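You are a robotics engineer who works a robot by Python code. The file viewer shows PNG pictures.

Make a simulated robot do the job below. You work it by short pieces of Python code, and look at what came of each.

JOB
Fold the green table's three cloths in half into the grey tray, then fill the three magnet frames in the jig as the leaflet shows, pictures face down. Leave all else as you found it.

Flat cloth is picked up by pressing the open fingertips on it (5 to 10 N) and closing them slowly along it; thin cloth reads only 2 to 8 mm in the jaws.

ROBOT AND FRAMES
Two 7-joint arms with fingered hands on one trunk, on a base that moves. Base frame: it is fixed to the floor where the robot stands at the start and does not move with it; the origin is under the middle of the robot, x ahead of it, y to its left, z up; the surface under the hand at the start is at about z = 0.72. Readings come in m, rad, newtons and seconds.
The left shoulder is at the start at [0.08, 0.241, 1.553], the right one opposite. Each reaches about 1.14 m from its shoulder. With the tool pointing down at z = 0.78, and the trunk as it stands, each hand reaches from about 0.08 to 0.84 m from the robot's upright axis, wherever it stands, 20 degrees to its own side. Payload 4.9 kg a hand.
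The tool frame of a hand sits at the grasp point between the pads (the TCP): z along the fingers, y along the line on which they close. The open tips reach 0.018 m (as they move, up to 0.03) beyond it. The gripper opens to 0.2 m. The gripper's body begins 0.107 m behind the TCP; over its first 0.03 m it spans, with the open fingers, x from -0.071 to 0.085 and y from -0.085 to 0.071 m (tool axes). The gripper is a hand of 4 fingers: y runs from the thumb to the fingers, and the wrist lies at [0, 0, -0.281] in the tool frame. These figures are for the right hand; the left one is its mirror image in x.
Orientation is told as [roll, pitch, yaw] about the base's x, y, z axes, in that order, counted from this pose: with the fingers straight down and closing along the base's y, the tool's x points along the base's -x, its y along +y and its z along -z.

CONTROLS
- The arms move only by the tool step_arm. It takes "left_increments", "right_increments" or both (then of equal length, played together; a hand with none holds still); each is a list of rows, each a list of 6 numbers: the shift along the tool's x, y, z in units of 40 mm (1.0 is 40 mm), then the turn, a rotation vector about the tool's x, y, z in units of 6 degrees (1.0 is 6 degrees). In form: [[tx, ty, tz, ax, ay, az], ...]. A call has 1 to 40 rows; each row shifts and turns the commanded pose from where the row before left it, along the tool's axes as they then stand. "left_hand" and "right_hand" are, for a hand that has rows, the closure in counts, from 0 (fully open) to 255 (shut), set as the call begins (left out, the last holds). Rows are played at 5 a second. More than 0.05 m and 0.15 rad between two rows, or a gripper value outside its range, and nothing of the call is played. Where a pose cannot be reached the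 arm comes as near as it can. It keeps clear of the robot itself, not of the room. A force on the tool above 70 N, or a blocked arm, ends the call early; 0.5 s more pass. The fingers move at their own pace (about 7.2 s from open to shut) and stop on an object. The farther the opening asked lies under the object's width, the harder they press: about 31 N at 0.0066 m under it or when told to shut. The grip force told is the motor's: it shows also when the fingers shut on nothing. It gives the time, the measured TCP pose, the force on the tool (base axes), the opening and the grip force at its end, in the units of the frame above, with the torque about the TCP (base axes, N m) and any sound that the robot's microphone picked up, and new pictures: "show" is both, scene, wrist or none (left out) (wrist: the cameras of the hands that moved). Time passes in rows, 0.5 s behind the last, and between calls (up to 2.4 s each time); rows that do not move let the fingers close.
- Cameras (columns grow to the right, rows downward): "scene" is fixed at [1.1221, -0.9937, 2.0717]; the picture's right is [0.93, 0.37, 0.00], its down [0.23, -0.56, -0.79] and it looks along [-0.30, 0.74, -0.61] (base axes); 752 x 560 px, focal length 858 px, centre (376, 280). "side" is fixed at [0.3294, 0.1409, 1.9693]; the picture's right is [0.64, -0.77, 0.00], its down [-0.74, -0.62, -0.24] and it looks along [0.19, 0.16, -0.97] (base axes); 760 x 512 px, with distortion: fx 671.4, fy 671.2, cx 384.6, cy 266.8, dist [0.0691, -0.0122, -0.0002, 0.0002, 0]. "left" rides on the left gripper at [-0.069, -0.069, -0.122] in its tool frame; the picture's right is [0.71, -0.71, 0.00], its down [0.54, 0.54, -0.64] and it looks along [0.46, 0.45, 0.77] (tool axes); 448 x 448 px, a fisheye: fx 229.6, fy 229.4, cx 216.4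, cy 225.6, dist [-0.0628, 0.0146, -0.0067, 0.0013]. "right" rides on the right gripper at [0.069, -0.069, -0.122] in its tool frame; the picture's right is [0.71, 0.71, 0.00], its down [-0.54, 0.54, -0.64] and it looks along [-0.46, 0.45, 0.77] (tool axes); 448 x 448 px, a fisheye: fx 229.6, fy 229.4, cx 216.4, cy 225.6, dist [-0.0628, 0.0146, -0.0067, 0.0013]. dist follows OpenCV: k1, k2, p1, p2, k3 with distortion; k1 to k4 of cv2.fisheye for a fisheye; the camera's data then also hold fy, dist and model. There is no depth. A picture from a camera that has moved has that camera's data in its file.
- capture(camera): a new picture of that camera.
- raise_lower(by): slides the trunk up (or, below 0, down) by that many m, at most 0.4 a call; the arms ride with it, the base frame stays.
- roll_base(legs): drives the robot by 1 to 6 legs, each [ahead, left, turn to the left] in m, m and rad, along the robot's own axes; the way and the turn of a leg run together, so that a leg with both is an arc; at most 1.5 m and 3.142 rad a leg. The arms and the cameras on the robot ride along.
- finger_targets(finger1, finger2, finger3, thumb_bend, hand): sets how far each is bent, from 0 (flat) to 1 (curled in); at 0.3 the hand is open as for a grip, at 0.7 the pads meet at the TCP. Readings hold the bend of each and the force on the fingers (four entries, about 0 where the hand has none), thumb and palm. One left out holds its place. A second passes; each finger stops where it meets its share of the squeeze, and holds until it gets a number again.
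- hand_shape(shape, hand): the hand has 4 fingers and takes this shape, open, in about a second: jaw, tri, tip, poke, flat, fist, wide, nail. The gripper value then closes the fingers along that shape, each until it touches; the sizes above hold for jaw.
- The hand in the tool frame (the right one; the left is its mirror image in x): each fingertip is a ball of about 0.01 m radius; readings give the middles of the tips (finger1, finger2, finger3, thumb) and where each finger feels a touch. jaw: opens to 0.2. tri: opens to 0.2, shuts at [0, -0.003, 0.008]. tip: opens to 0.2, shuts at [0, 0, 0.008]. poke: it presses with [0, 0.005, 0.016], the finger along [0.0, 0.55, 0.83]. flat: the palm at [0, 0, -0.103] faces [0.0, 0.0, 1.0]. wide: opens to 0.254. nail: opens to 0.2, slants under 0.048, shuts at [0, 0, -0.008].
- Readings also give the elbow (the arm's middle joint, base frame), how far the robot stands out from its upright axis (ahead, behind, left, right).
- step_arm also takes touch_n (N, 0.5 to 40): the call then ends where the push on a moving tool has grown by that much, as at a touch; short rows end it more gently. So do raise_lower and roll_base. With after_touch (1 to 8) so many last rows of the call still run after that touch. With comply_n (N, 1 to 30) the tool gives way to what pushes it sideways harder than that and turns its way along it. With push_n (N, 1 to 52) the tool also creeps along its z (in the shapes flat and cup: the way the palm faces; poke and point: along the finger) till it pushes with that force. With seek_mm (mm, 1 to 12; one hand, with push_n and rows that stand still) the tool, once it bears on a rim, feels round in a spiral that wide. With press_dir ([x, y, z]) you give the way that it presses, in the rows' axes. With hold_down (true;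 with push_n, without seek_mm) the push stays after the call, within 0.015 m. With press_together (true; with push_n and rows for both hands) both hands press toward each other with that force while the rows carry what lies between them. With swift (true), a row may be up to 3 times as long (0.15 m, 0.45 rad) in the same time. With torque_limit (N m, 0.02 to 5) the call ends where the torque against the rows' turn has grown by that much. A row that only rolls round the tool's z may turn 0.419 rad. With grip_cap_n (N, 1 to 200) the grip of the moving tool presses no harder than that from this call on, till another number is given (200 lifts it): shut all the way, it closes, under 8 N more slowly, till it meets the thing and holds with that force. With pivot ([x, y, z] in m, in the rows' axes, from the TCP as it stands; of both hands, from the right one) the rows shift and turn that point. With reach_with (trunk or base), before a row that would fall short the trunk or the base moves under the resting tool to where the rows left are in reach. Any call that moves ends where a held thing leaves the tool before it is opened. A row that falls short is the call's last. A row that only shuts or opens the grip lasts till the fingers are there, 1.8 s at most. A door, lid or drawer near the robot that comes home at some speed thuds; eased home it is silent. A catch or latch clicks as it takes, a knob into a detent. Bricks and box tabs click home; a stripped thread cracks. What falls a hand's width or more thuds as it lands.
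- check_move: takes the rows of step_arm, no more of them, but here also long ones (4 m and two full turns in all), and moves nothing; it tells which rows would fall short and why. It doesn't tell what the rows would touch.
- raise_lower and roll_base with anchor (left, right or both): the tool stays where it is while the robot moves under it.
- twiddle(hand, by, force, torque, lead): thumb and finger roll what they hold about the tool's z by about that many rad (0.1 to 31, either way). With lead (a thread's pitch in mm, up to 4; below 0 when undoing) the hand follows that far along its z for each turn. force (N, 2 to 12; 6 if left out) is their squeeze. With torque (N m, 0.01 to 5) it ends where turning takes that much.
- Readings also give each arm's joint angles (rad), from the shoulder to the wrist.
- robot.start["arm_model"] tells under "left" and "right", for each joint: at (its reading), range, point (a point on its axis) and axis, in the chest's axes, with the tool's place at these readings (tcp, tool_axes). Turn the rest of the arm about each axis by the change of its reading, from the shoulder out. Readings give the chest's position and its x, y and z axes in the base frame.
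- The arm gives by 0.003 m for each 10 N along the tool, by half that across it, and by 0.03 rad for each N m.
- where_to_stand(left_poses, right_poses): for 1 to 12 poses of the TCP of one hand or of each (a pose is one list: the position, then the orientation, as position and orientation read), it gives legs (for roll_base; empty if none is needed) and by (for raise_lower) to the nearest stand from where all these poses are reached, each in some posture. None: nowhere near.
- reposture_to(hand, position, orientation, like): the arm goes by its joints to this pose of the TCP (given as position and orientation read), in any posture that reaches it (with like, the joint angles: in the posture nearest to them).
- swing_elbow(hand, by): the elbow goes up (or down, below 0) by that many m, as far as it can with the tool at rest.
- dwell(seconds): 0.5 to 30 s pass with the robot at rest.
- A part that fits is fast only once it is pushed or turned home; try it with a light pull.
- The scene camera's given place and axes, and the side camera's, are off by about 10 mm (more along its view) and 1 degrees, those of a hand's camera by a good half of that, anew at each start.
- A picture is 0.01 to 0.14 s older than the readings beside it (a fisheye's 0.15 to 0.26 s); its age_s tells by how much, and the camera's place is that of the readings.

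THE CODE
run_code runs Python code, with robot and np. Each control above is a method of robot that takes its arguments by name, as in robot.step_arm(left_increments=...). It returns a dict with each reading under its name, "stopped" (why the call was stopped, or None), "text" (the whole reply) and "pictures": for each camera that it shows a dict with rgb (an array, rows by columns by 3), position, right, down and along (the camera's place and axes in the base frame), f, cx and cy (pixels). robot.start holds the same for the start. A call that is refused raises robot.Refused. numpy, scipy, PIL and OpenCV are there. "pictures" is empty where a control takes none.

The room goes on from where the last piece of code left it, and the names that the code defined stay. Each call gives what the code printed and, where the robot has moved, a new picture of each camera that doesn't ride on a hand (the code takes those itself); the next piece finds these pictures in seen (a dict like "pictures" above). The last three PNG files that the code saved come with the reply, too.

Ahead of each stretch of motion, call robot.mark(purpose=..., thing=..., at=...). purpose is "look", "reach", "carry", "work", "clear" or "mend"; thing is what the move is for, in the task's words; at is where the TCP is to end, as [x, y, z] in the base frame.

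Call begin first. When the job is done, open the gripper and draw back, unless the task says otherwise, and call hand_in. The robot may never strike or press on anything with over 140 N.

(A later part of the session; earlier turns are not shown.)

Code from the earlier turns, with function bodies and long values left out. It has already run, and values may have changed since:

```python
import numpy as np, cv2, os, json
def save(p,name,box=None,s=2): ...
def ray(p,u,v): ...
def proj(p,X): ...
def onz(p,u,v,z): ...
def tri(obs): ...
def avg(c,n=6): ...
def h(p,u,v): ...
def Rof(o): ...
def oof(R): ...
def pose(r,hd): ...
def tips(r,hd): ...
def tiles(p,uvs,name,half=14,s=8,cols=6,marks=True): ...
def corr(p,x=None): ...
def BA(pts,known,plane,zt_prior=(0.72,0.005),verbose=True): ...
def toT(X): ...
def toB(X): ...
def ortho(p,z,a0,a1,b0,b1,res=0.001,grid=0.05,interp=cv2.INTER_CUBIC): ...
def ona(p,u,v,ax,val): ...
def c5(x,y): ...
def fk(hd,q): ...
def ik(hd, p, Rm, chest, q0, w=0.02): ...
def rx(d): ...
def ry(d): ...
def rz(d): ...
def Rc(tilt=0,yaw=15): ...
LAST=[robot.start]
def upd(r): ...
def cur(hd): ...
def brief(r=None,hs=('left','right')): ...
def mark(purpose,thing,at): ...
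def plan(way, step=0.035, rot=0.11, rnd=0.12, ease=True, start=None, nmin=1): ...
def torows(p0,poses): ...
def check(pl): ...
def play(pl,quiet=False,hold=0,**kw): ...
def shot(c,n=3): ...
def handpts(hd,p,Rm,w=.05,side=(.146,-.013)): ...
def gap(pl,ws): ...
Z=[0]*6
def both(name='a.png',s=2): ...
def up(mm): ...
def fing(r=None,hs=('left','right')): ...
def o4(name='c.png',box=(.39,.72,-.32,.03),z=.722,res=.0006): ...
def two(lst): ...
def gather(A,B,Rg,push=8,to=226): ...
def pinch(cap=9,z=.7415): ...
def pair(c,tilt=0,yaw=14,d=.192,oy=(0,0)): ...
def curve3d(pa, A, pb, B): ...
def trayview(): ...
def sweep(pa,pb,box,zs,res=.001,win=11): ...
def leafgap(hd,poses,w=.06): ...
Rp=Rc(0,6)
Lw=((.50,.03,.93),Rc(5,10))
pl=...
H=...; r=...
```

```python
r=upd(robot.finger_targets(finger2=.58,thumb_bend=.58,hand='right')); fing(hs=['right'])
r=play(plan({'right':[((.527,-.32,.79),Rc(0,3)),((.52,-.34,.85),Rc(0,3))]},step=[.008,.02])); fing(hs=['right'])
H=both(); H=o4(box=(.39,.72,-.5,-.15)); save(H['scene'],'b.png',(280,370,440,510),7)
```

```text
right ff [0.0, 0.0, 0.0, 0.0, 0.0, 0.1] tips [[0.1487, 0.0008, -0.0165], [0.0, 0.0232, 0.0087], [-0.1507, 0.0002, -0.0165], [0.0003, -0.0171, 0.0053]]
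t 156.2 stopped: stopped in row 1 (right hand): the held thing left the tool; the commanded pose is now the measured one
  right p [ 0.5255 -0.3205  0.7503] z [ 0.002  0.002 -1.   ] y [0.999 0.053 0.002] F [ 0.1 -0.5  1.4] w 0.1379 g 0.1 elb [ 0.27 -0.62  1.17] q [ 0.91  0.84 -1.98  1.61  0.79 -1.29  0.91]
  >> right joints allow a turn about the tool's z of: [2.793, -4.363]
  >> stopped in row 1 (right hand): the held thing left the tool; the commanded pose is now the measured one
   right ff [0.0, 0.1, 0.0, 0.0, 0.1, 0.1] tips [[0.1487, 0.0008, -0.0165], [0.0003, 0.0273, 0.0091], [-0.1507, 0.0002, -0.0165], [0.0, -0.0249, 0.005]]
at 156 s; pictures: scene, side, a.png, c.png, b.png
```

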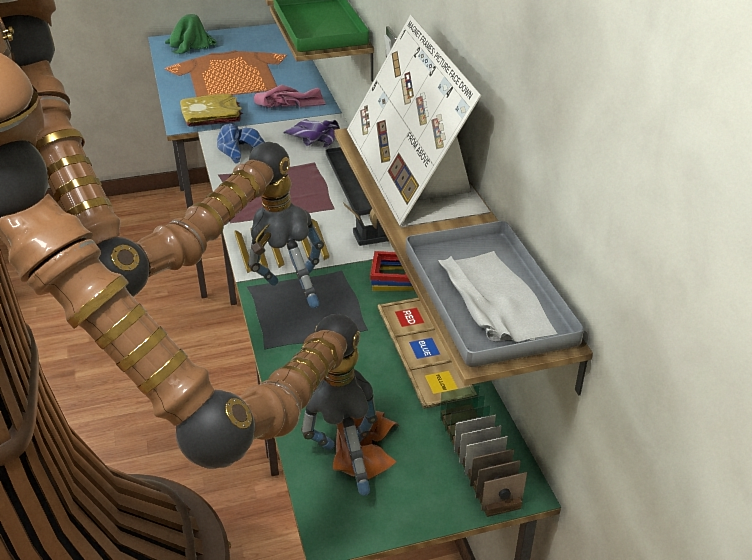

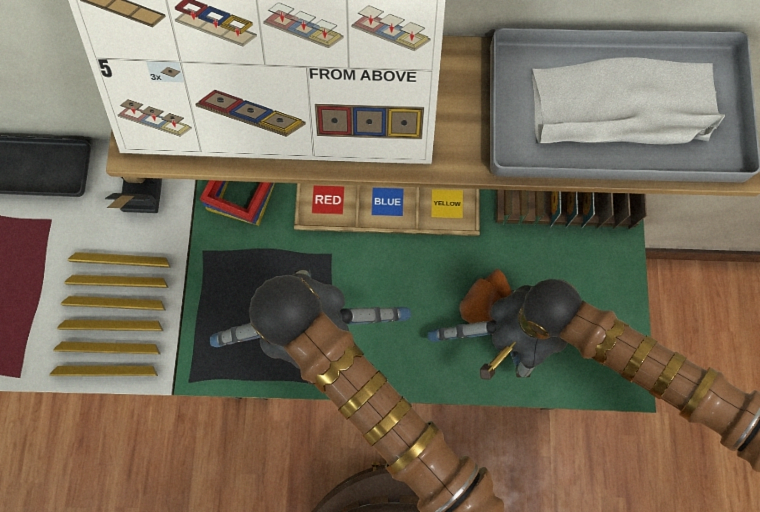

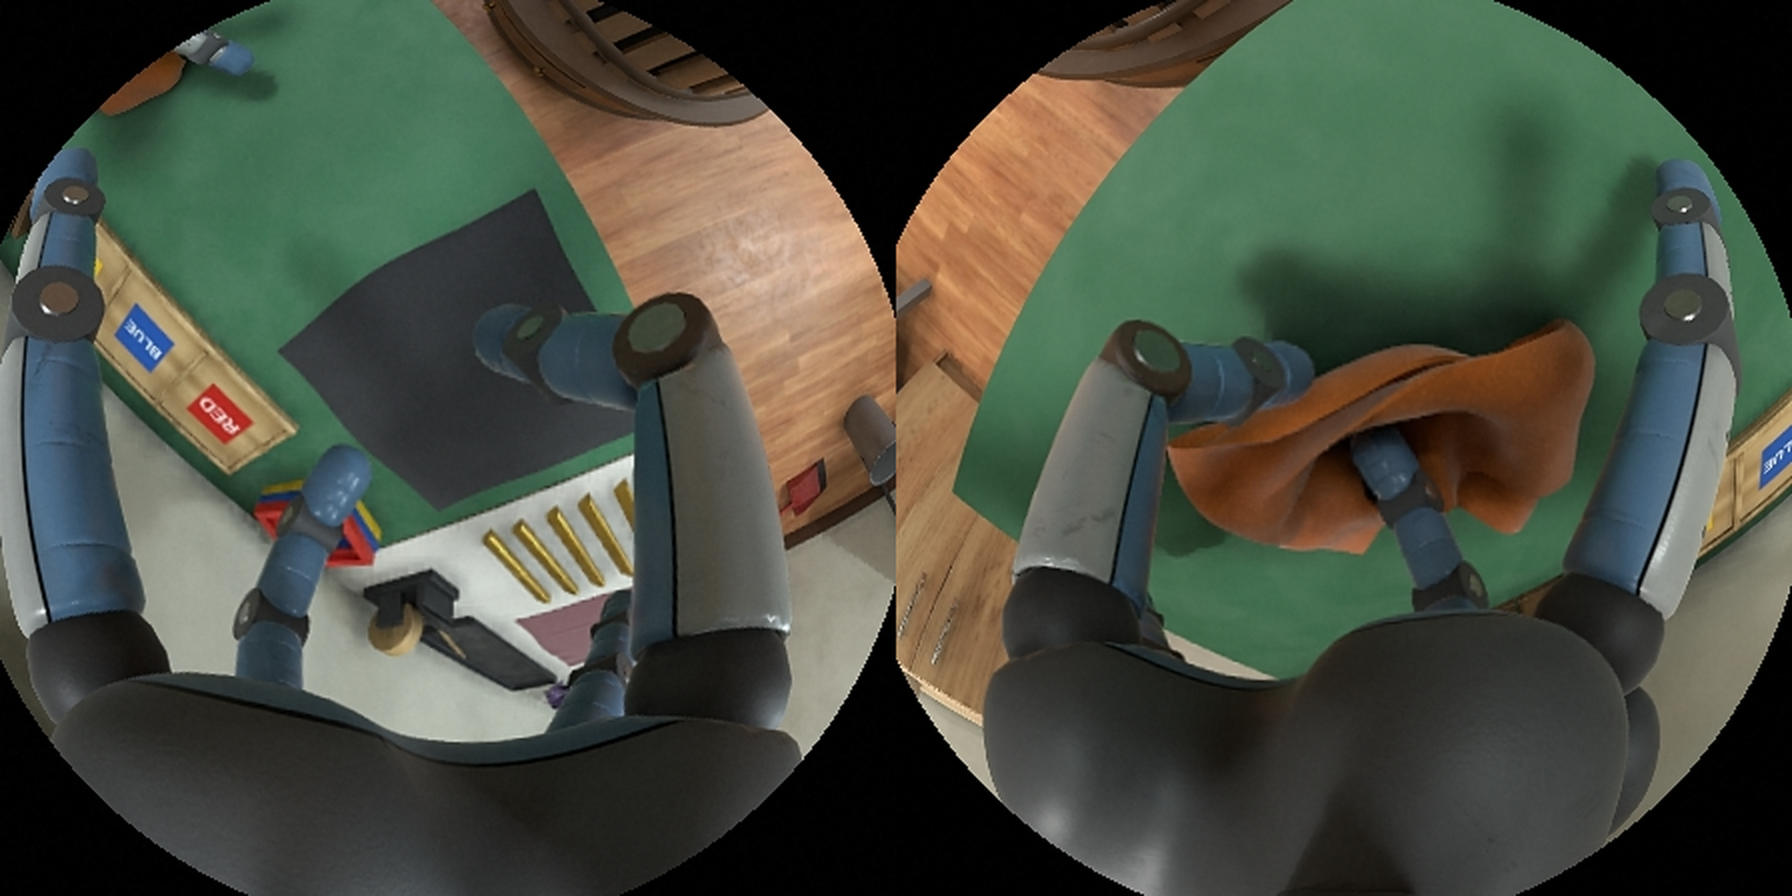

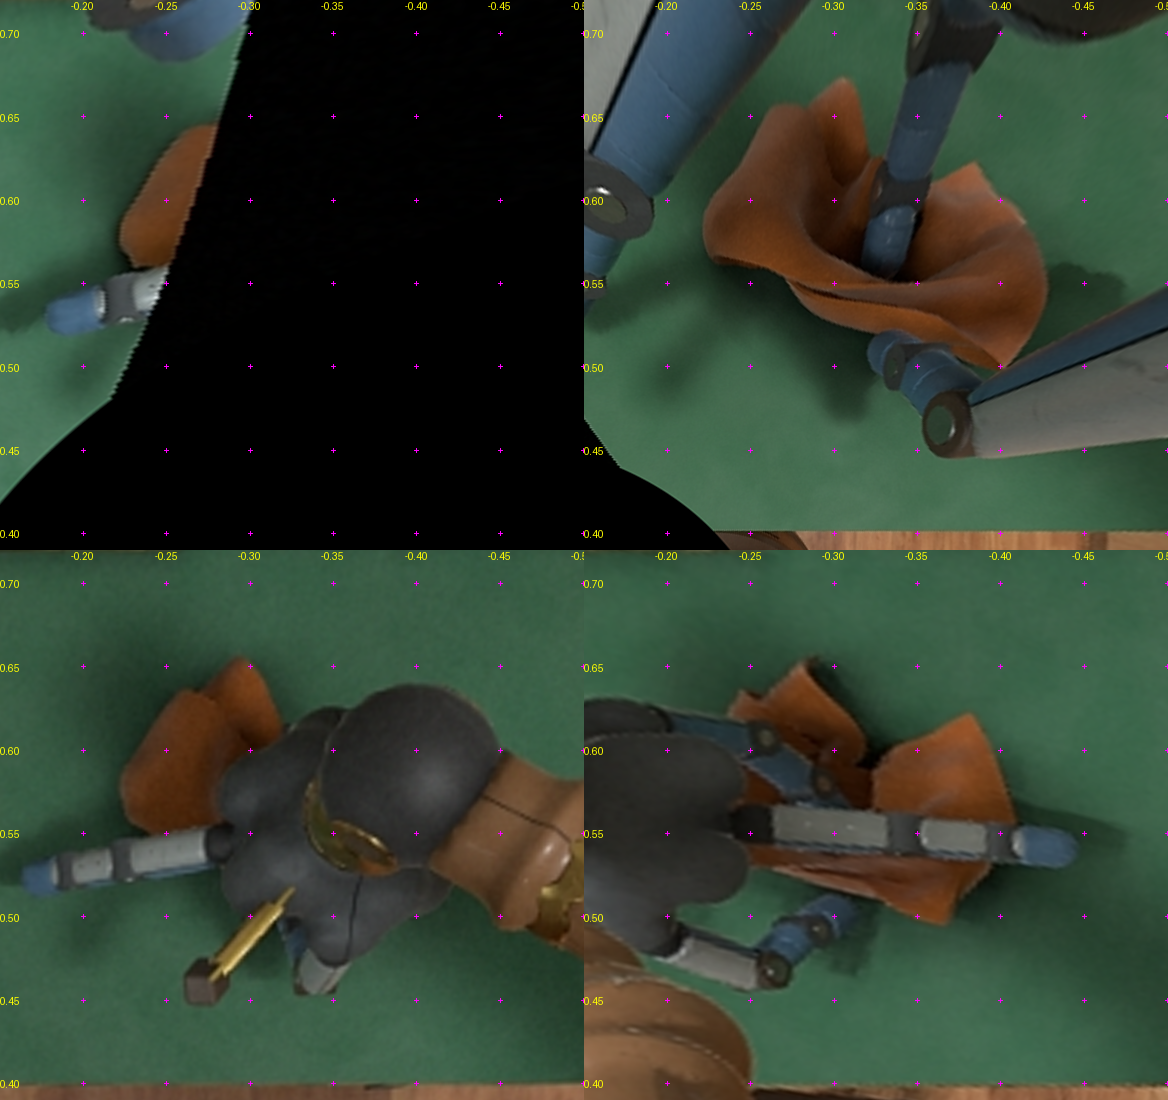

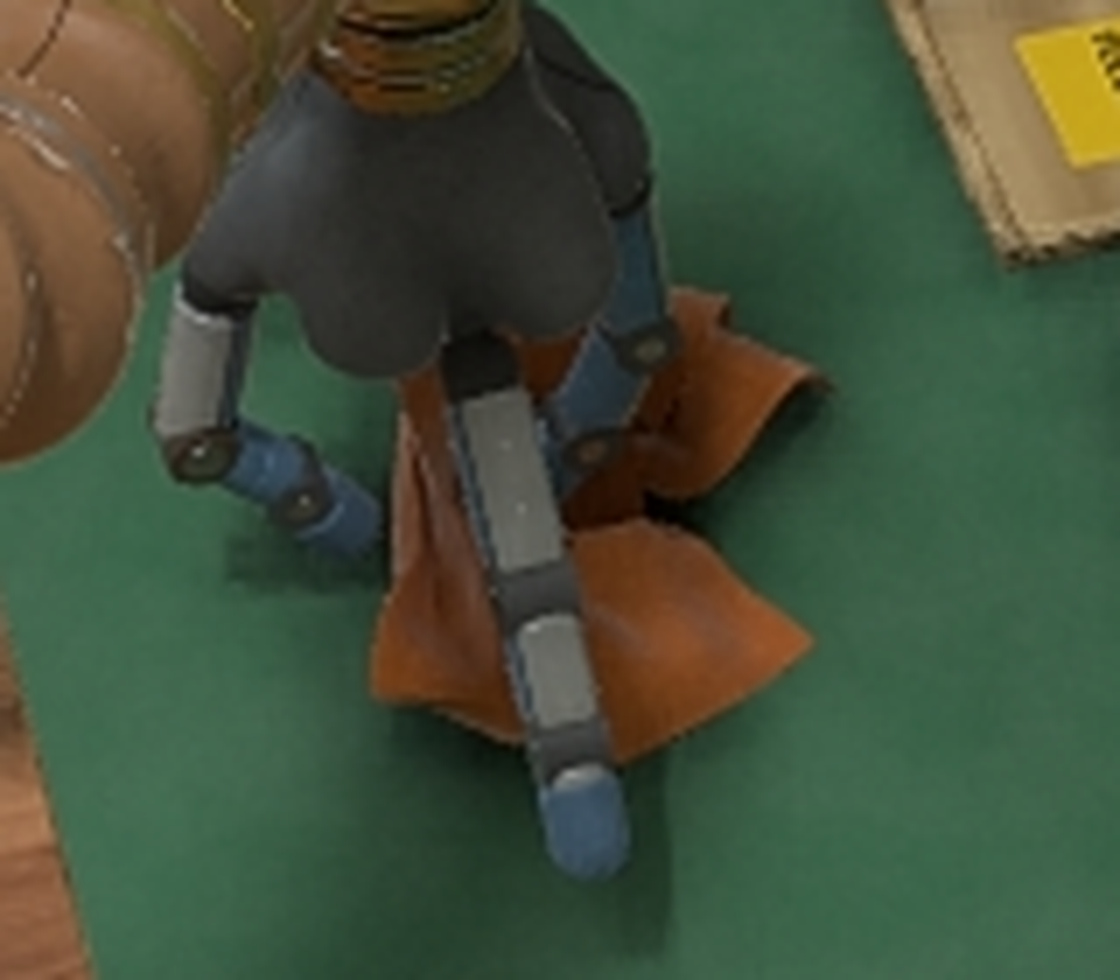

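```python
r=play(plan({'right':[((.535,-.32,.80),Rc(0,3)),((.53,-.42,.86),Rc(0,3))]},step=[.012,.025])); fing(hs=['right'])
H=o4(box=(.39,.72,-.5,-.15)); save(H['right'],'a.png',s=2.5); save(H['scene'],'b.png',(280,370,440,510),7)
```

```text
t 158.9 stopped: None
  right p [ 0.5301 -0.42    0.8597] z [ 0.002  0.004 -1.   ] y [0.999 0.053 0.002] F [-0.5  0.6  0.9] w 0.142 g 0.0 elb [ 0.24 -0.71  1.24] q [ 1.12  1.01 -1.95  1.84  0.92 -1.4   0.83]
  >> right joints allow a turn about the tool's z of: [2.967, -4.189]
   right ff [0.0, 0.2, 0.0, 0.0, 0.1, 0.1] tips [[0.1487, 0.0008, -0.0165], [-0.0001, 0.0433, 0.0079], [-0.1507, 0.0002, -0.0165], [0.0, -0.042, 0.0079]]
at 159 s; pictures: scene, side, c.png, a.png, b.png
```

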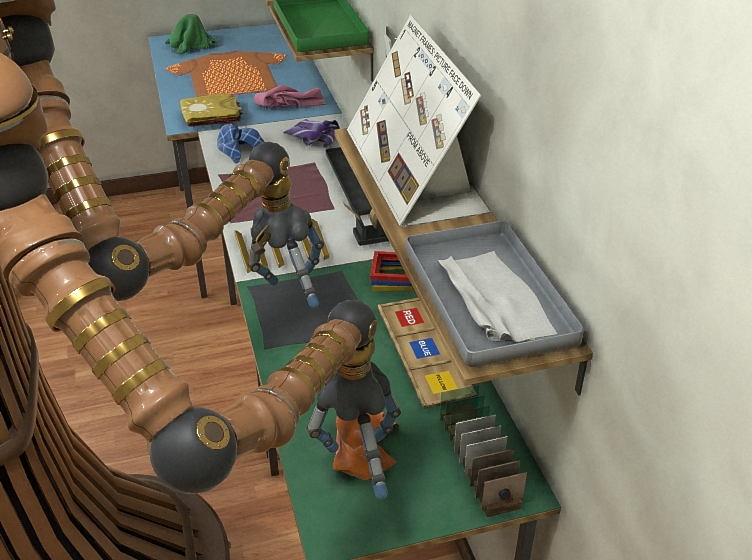

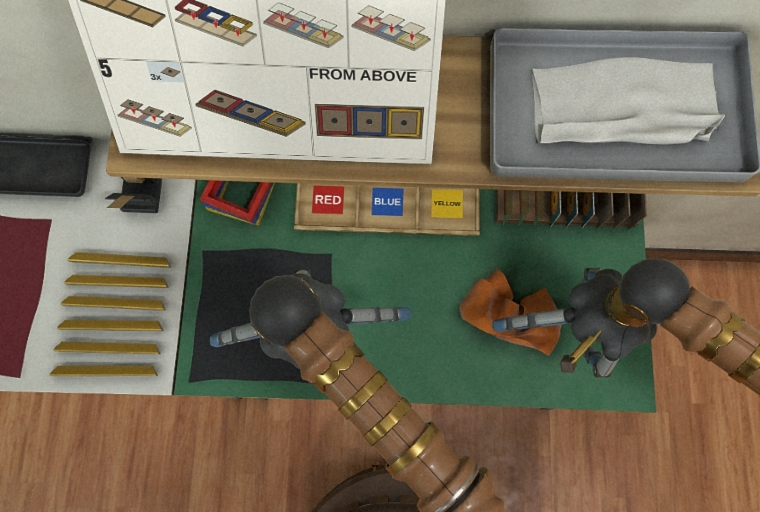

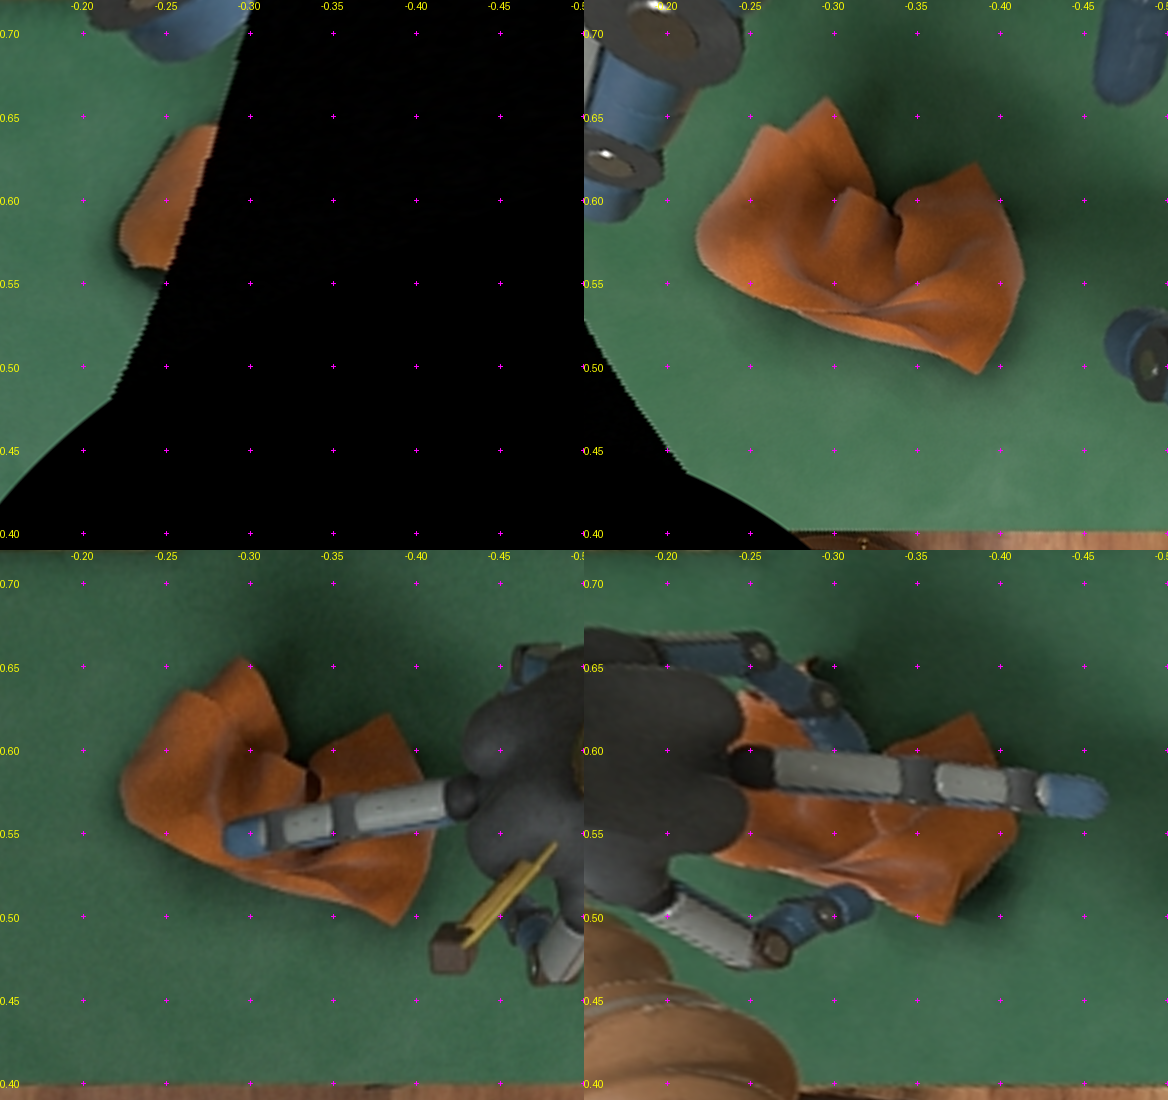

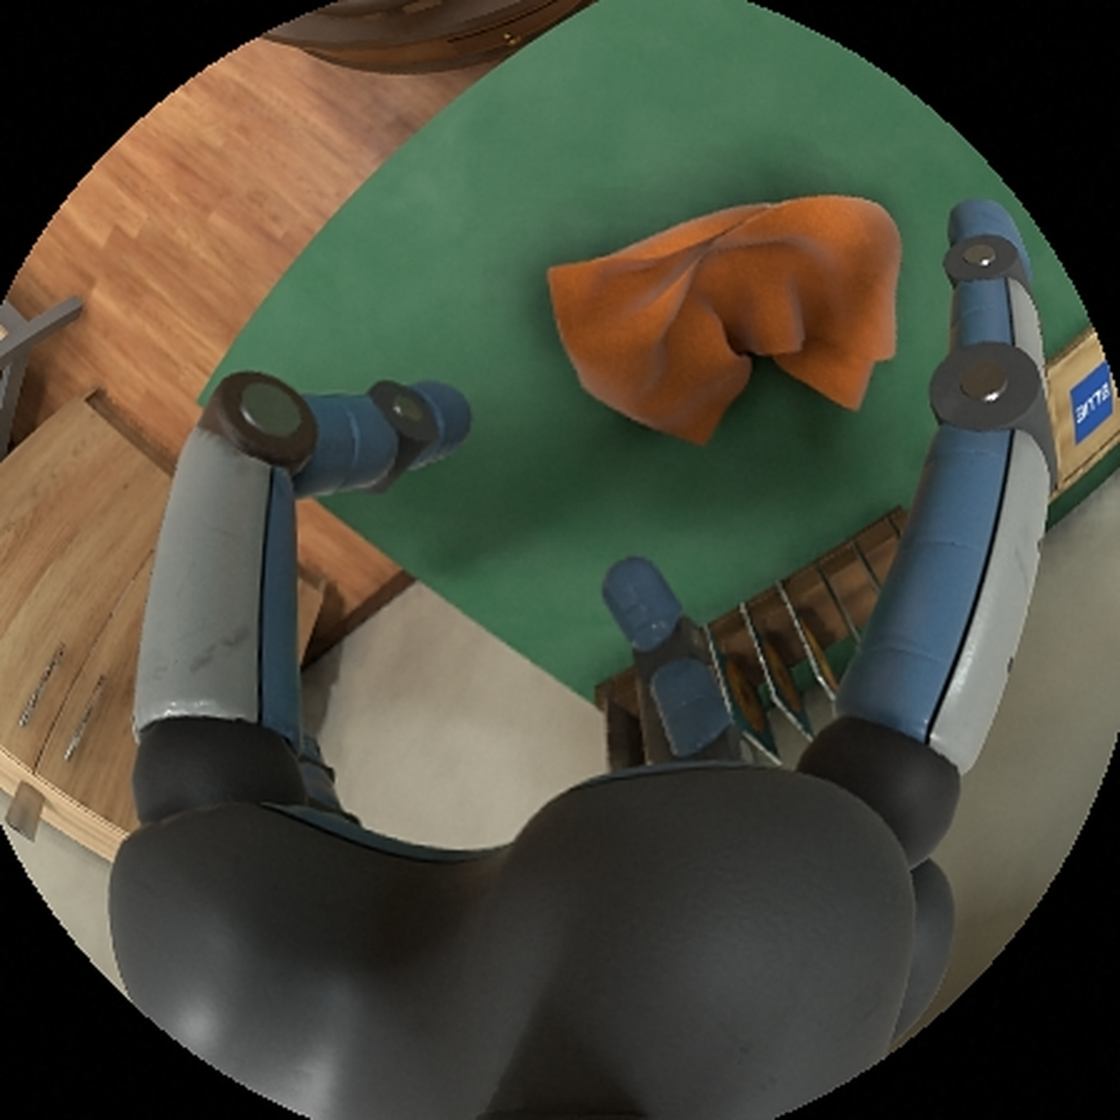

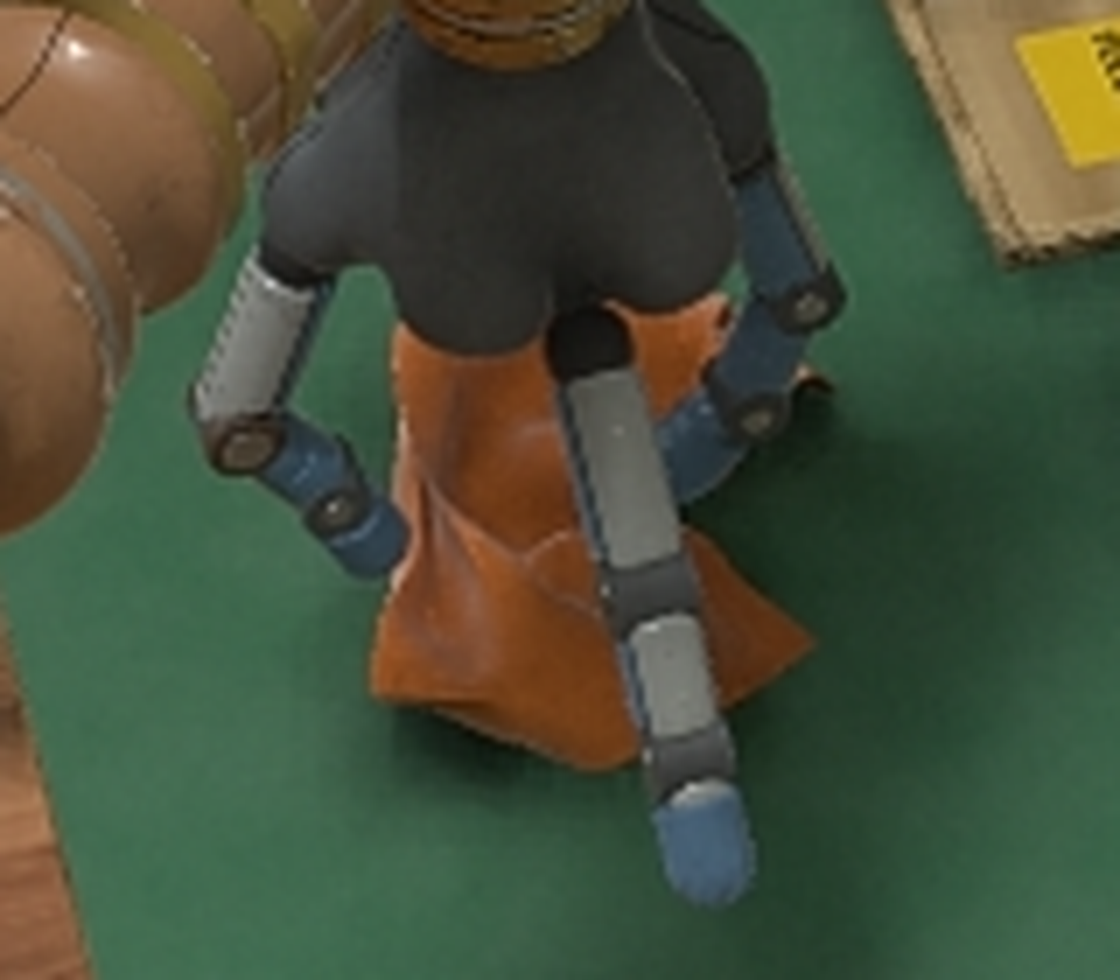

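```python
mark('mend','orange cloth',[.59,-.32,.73])
def tipp(hd,P,Rm,k=0):   # TCP pose that puts fingertip k at P
    return (np.array(P,float)-Rm@np.array(LAST[0][hd+'_fingertips'][k]),Rm)
RLs=rx(-18)@Rc(0,0); RRs=rx(18)@Rc(0,0)
for hd,Rm in(('left',RLs),('right',RRs)): print(hd,(np.array(LAST[0][hd+'_fingertips'])@Rm.T).round(3))
```

```text
left [[ 0.    -0.133  0.055]
 [ 0.038 -0.003 -0.008]
 [ 0.     0.143 -0.033]
 [-0.039 -0.002 -0.007]]
right [[ 0.001  0.136  0.062]
 [ 0.043  0.002 -0.008]
 [ 0.    -0.148 -0.031]
 [-0.042  0.002 -0.008]]
at 159 s; pictures: none, as the robot has not moved
```

```python
RLs=rx(18)@Rc(0,0); RRs=rx(-18)@Rc(0,0)
PL=np.array([.607,-.272,.7345]); PR=np.array([.597,-.378,.7345]); U=np.array([0,0,.055])
pl=plan({'left':[tipp('left',PL+U,RLs),tipp('left',PL,RLs)],'right':[tipp('right',PR+U,RRs),tipp('right',PR,RRs)]},step=[.03,.012],rnd=.08)
print(gap(pl,[.06]),pl['left'][1][-1][0],pl['right'][1][-1][0]); r=check(pl)
if 'every row is in reach' in r['text']:
    r=play(pl); fing()
    r=upd(robot.step_arm(left_increments=[Z]*5,right_increments=[Z]*5,push_n=5)); brief(); fing(); print(toT(tips(r,'left')[0]),toT(tips(r,'right')[0]))
    H=o4(box=(.39,.72,-.5,-.15))
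```

```text
[0.145 0.136 0.125 0.115 0.105 0.097 0.09  0.084 0.081 0.081 0.081 0.081 0.081 0.081] [ 0.6067 -0.1322  0.768 ] [ 0.5962 -0.5245  0.7648]
CHECK 14 every row is in reach
left fingertips at the last pose, as now bent (base frame): [[0.647, 0.155, 0.734], [0.591, 0.292, 0.76], [0.479, 0.373, 0.826], [0.529, 0.244, 0.76]]
right fingertips at the last pose, as now bent (base frame): [[0.703, 0.065, 0.735], [0.828, -0.027, 0.758], [0.877, -0.16, 0.829], [0.761, -0.079, 0.758]]
t 162.2 stopped: None
  left p [ 0.6067 -0.1329  0.7678] z [ 0.     0.307 -0.952] y [ 1.    -0.002  0.   ] F [1.  0.6 2.1] w 0.0587 g 0.0 elb [ 0.22 -0.2   1.19] q [-1.18  0.85  1.6   1.12 -1.24 -1.25  0.05]
  right p [ 0.596  -0.525   0.7655] z [-0.002 -0.313 -0.95 ] y [ 1.    -0.001 -0.002] F [-0.5  0.9  1.9] w 0.142 g 0.2 elb [ 0.3  -0.66  1.23] q [ 0.92  1.   -1.98  1.42  0.77 -1.37  0.83]
  >> left joints allow a turn about the tool's z of: [3.142, -2.967]
  >> right joints allow a turn about the tool's z of: [2.793, -4.014]
   left ff [0.1, 0.0, 0.0, 0.0, 0.0, 0.0] tips [[-0.1433, 0.0003, -0.0113], [-0.0005, 0.0385, 0.0085], [0.1461, 0.0004, -0.0132], [0.0005, -0.0389, 0.0069]]
   right ff [0.0, 0.0, 0.0, 0.0, 0.1, 0.0] tips [[0.1487, 0.0008, -0.0165], [-0.0001, 0.0433, 0.0079], [-0.1507, 0.0002, -0.0165], [0.0, -0.042, 0.0079]]
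t 163.7 stopped: None
  left p [ 0.607  -0.1317  0.7651] z [ 0.     0.307 -0.952] y [ 1.    -0.002  0.   ] F [ 1.1 -0.4  2.2] w 0.0589 g 0.1 elb [ 0.22 -0.2   1.19] q [-1.18  0.85  1.6   1.11 -1.24 -1.25  0.05]
  right p [ 0.5958 -0.5266  0.7626] z [-0.002 -0.311 -0.95 ] y [ 1.    -0.001 -0.002] F [-2.4  2.3  2.4] w 0.1422 g 0.1 elb [ 0.3  -0.66  1.23] q [ 0.92  0.99 -1.99  1.42  0.77 -1.36  0.82]
  >> left joints allow a turn about the tool's z of: [3.142, -2.967]
  >> right joints allow a turn about the tool's z of: [2.793, -4.014]
   left ff [0.0, 0.0, 0.1, 0.0, 0.0, 0.0] tips [[-0.1462, 0.0002, -0.013], [-0.0005, 0.0385, 0.0085], [0.1461, 0.0004, -0.0132], [0.0005, -0.0389, 0.0069]]
   right ff [0.0, 0.0, 0.1, 0.0, 0.0, 0.0] tips [[0.1487, 0.0008, -0.0165], [-0.0001, 0.0433, 0.0079], [-0.1507, 0.0002, -0.0165], [0.0, -0.042, 0.0079]]
[ 0.607  -0.2748  0.7326] [ 0.5968 -0.3802  0.7321]
at 164 s; pictures: scene, side, c.png
```

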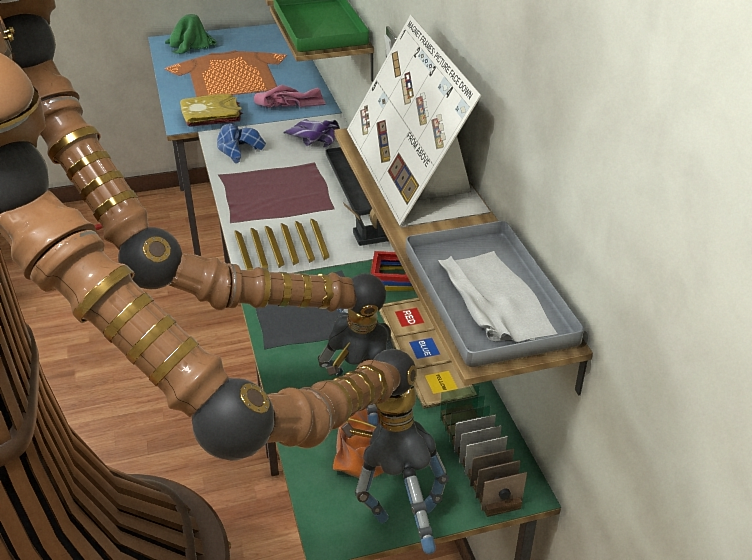

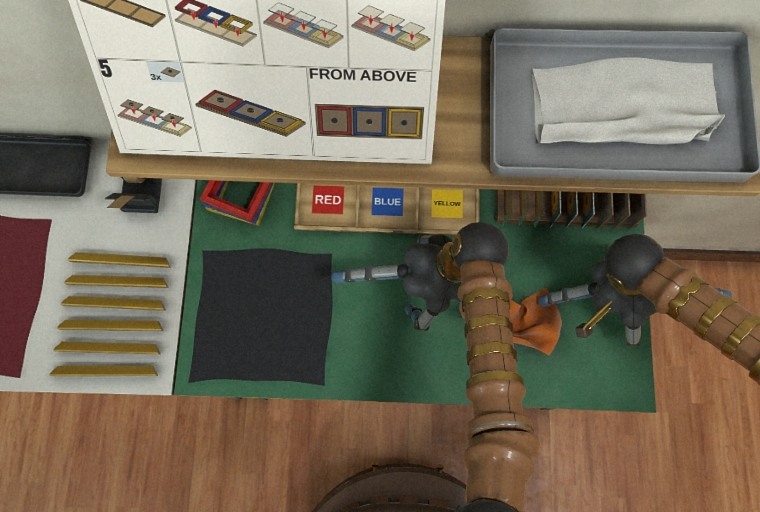

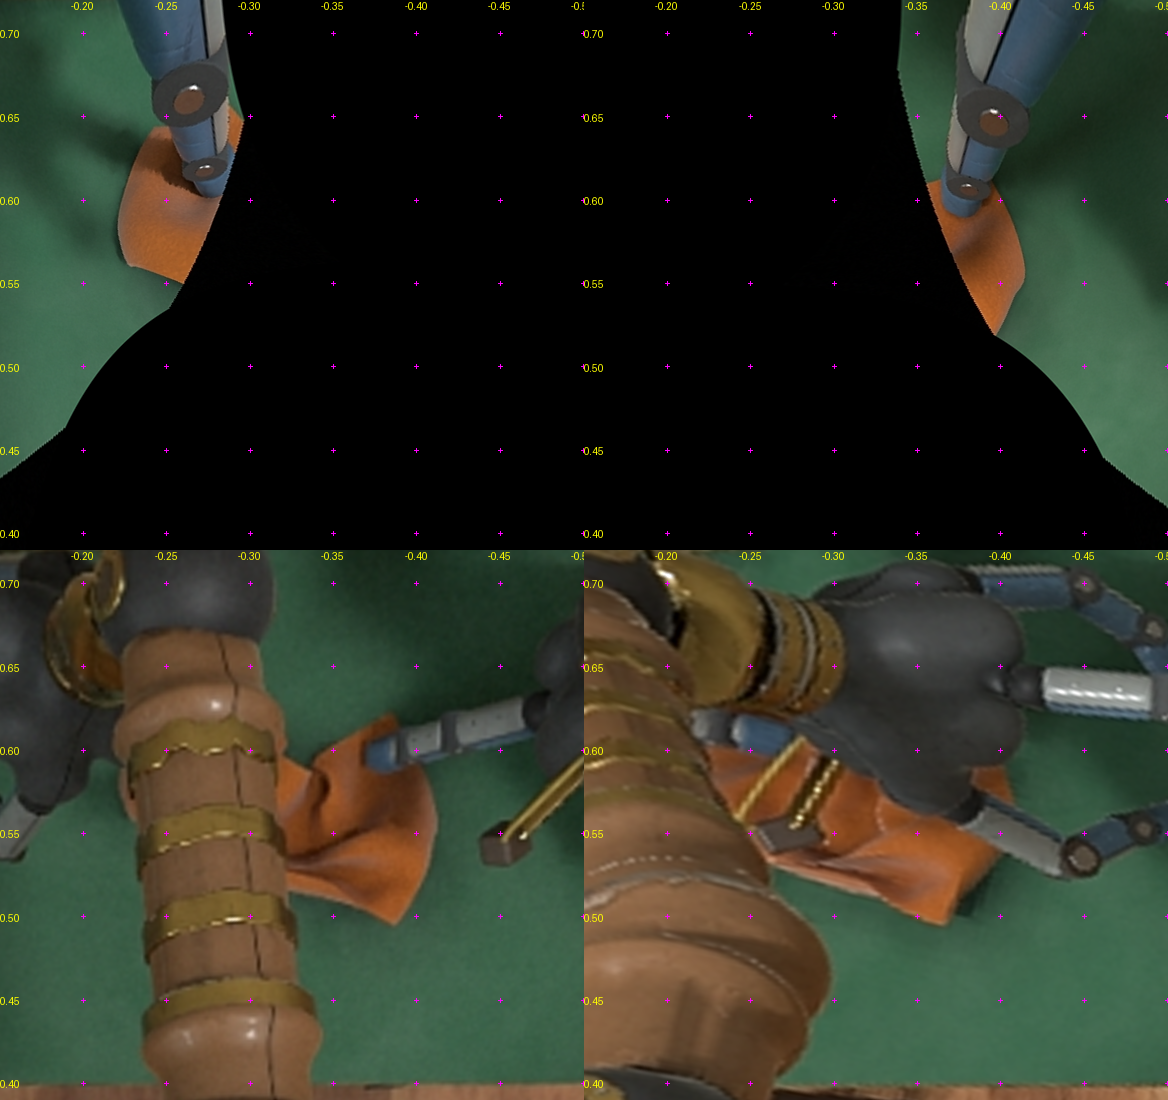

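```python
pL,RL=cur('left'); pR,RR=cur('right')
pl=plan({'left':[(pL+[-.015,.058,0],RL)],'right':[(pR+[-.005,-.04,0],RR)]},step=.005,ease=False)
pl={k:([Z]*2+v[0],v[1]) for k,v in pl.items()}
r=play(pl,push_n=6); fing(); print(toT(tips(r,'left')[0]),toT(tips(r,'right')[0]))
H=o4(box=(.39,.72,-.5,-.15))
```

```text
t 166.9 stopped: None
  left p [ 0.5911 -0.0724  0.762 ] z [ 0.     0.307 -0.952] y [ 1.    -0.002  0.   ] F [ 1.7 -1.8  2. ] w 0.0589 g 0.2 elb [ 0.2  -0.19  1.17] q [-1.22  0.79  1.64  1.26 -1.15 -1.26 -0.08]
  right p [ 0.5907 -0.5659  0.7619] z [-0.001 -0.306 -0.952] y [ 1.    -0.003  0.   ] F [-0.7  2.3  2.2] w 0.1323 g 0.3 elb [ 0.28 -0.68  1.23] q [ 0.99  1.   -2.    1.41  0.77 -1.33  0.76]
  >> left joints allow a turn about the tool's z of: [3.142, -3.142]
  >> right joints allow a turn about the tool's z of: [2.967, -4.014]
   left ff [0.0, 0.0, 0.0, 0.1, 0.0, 0.0] tips [[-0.1478, 0.0003, -0.0148], [-0.0005, 0.0385, 0.0085], [0.1461, 0.0004, -0.0132], [0.0005, -0.0389, 0.0069]]
   right ff [0.7, 0.0, 0.0, 0.1, 0.1, 0.0] tips [[0.1392, 0.0003, -0.0101], [-0.0001, 0.0433, 0.0079], [-0.1507, 0.0002, -0.0165], [0.0, -0.042, 0.0079]]
[ 0.5911 -0.2176  0.7307] [ 0.5914 -0.4303  0.7289]
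at 167 s; pictures: scene, side, c.png
```

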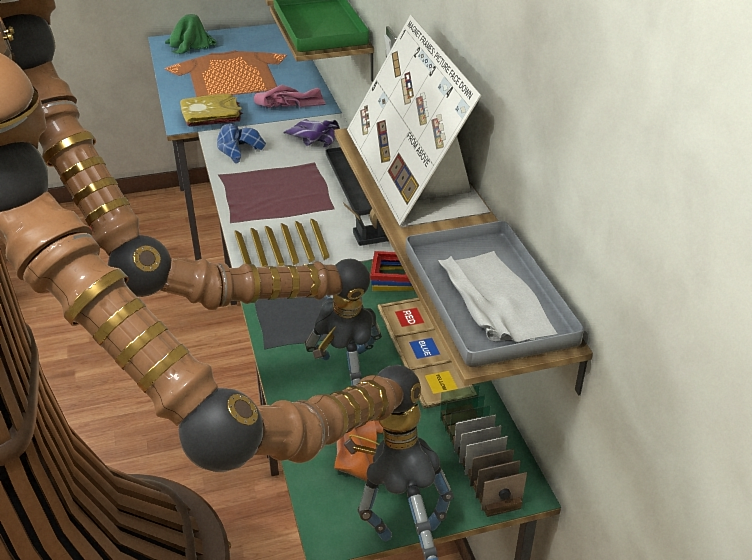

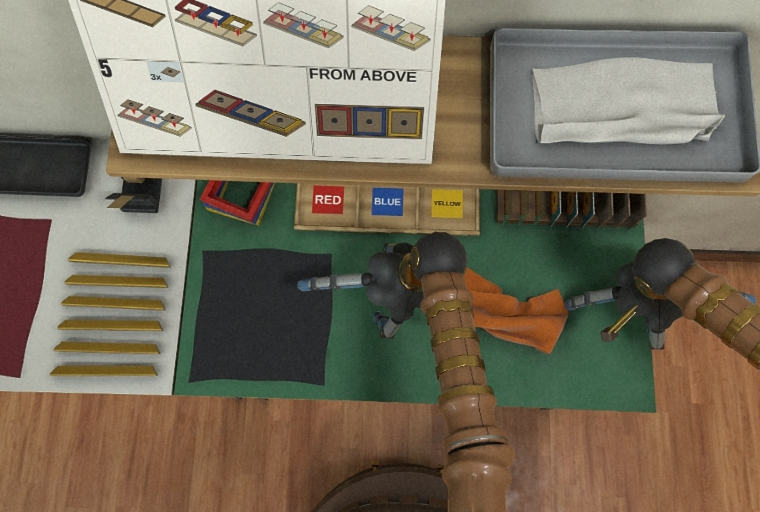

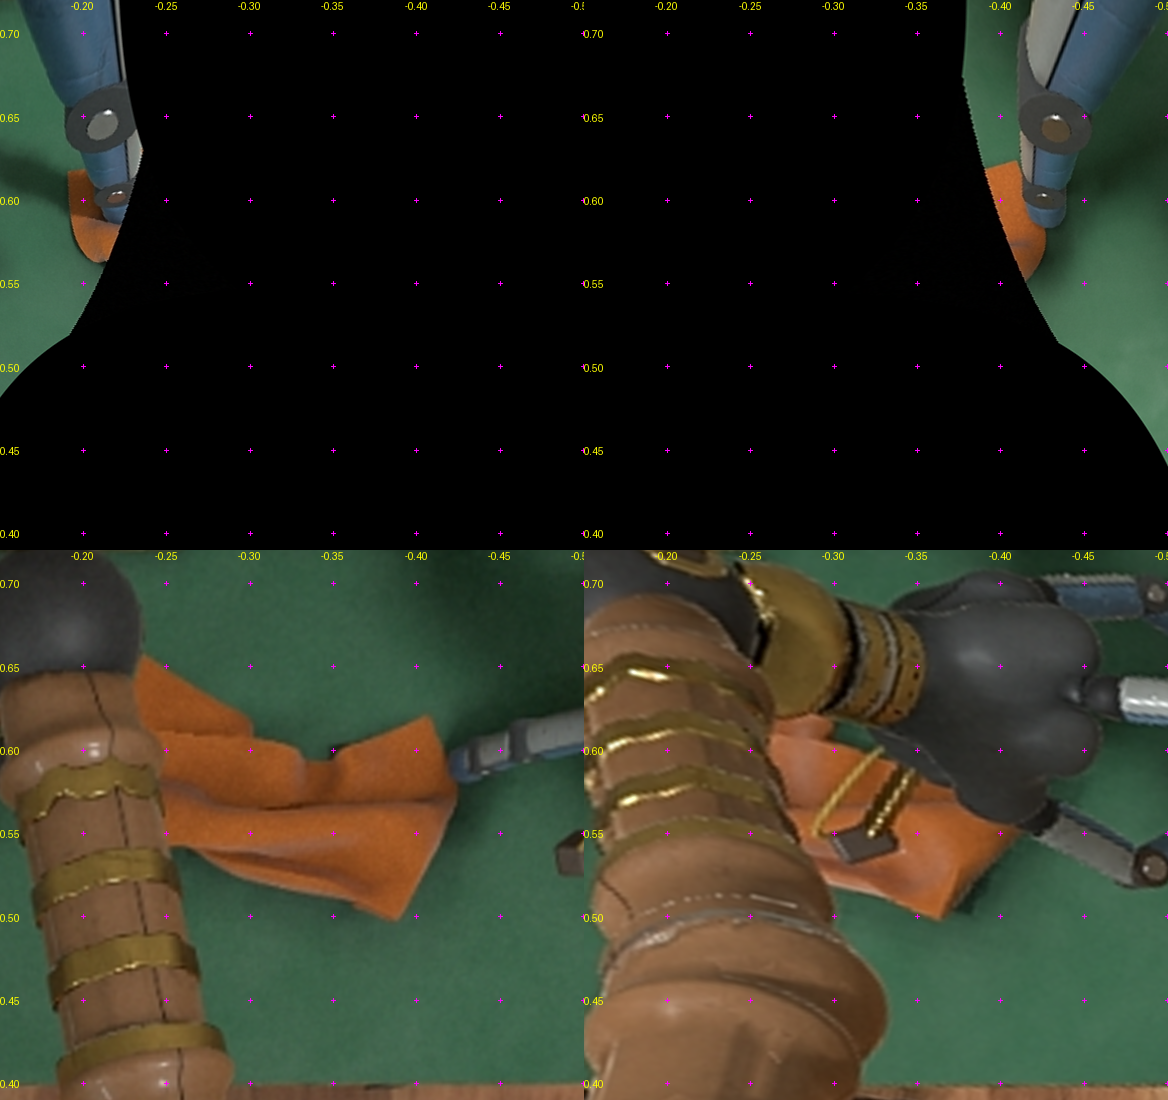

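```python
pL,RL=cur('left'); pR,RR=cur('right'); U=np.array([0,0,.03])
pl=plan({'left':[(pL+U,RL),((.57,-.16,.85),Rc(0,16))],'right':[(pR+U,RR),((.57,-.44,.85),Rc(0,16))]},step=[.015,.03])
print(gap(pl,[.06])); r=check(pl)
r=play(pl)
H=o4(box=(.44,.70,-.48,-.14),res=.0005); save(np.hstack([H['left']['rgb'],H['right']['rgb']]),'a.png',s=2)
```

```text
[0.182 0.18  0.165 0.137 0.1   0.069 0.05  0.05  0.051]
CHECK 9 every row is in reach
left fingertips at the last pose, as now bent (base frame): [[0.669, 0.134, 0.865], [0.572, 0.253, 0.842], [0.432, 0.308, 0.863], [0.526, 0.19, 0.842]]
right fingertips at the last pose, as now bent (base frame): [[0.607, 0.083, 0.857], [0.746, 0.035, 0.84], [0.841, -0.088, 0.867], [0.696, -0.034, 0.841]]
t 169.2 stopped: None
  left p [ 0.5697 -0.1603  0.8503] z [ 0.002 -0.001 -1.   ] y [0.961 0.277 0.002] F [ 1.   0.8 -0.6] w 0.0589 g 0.0 elb [ 0.17 -0.26  1.23] q [-1.34  0.98  1.78  1.56 -0.97 -1.39 -0.05]
  right p [ 0.57   -0.4404  0.8488] z [-0.001 -0.013 -1.   ] y [ 0.961  0.277 -0.004] F [-1.2  0.6  0.4] w 0.1321 g 0.1 elb [ 0.27 -0.7   1.25] q [ 1.05  1.05 -1.93  1.71  0.98 -1.35  0.55]
  >> left joints allow a turn about the tool's z of: [3.491, -3.142]
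  >> right joints allow a turn about the tool's z of: [3.142, -3.84]
at 169 s; pictures: scene, side, c.png, a.png
```

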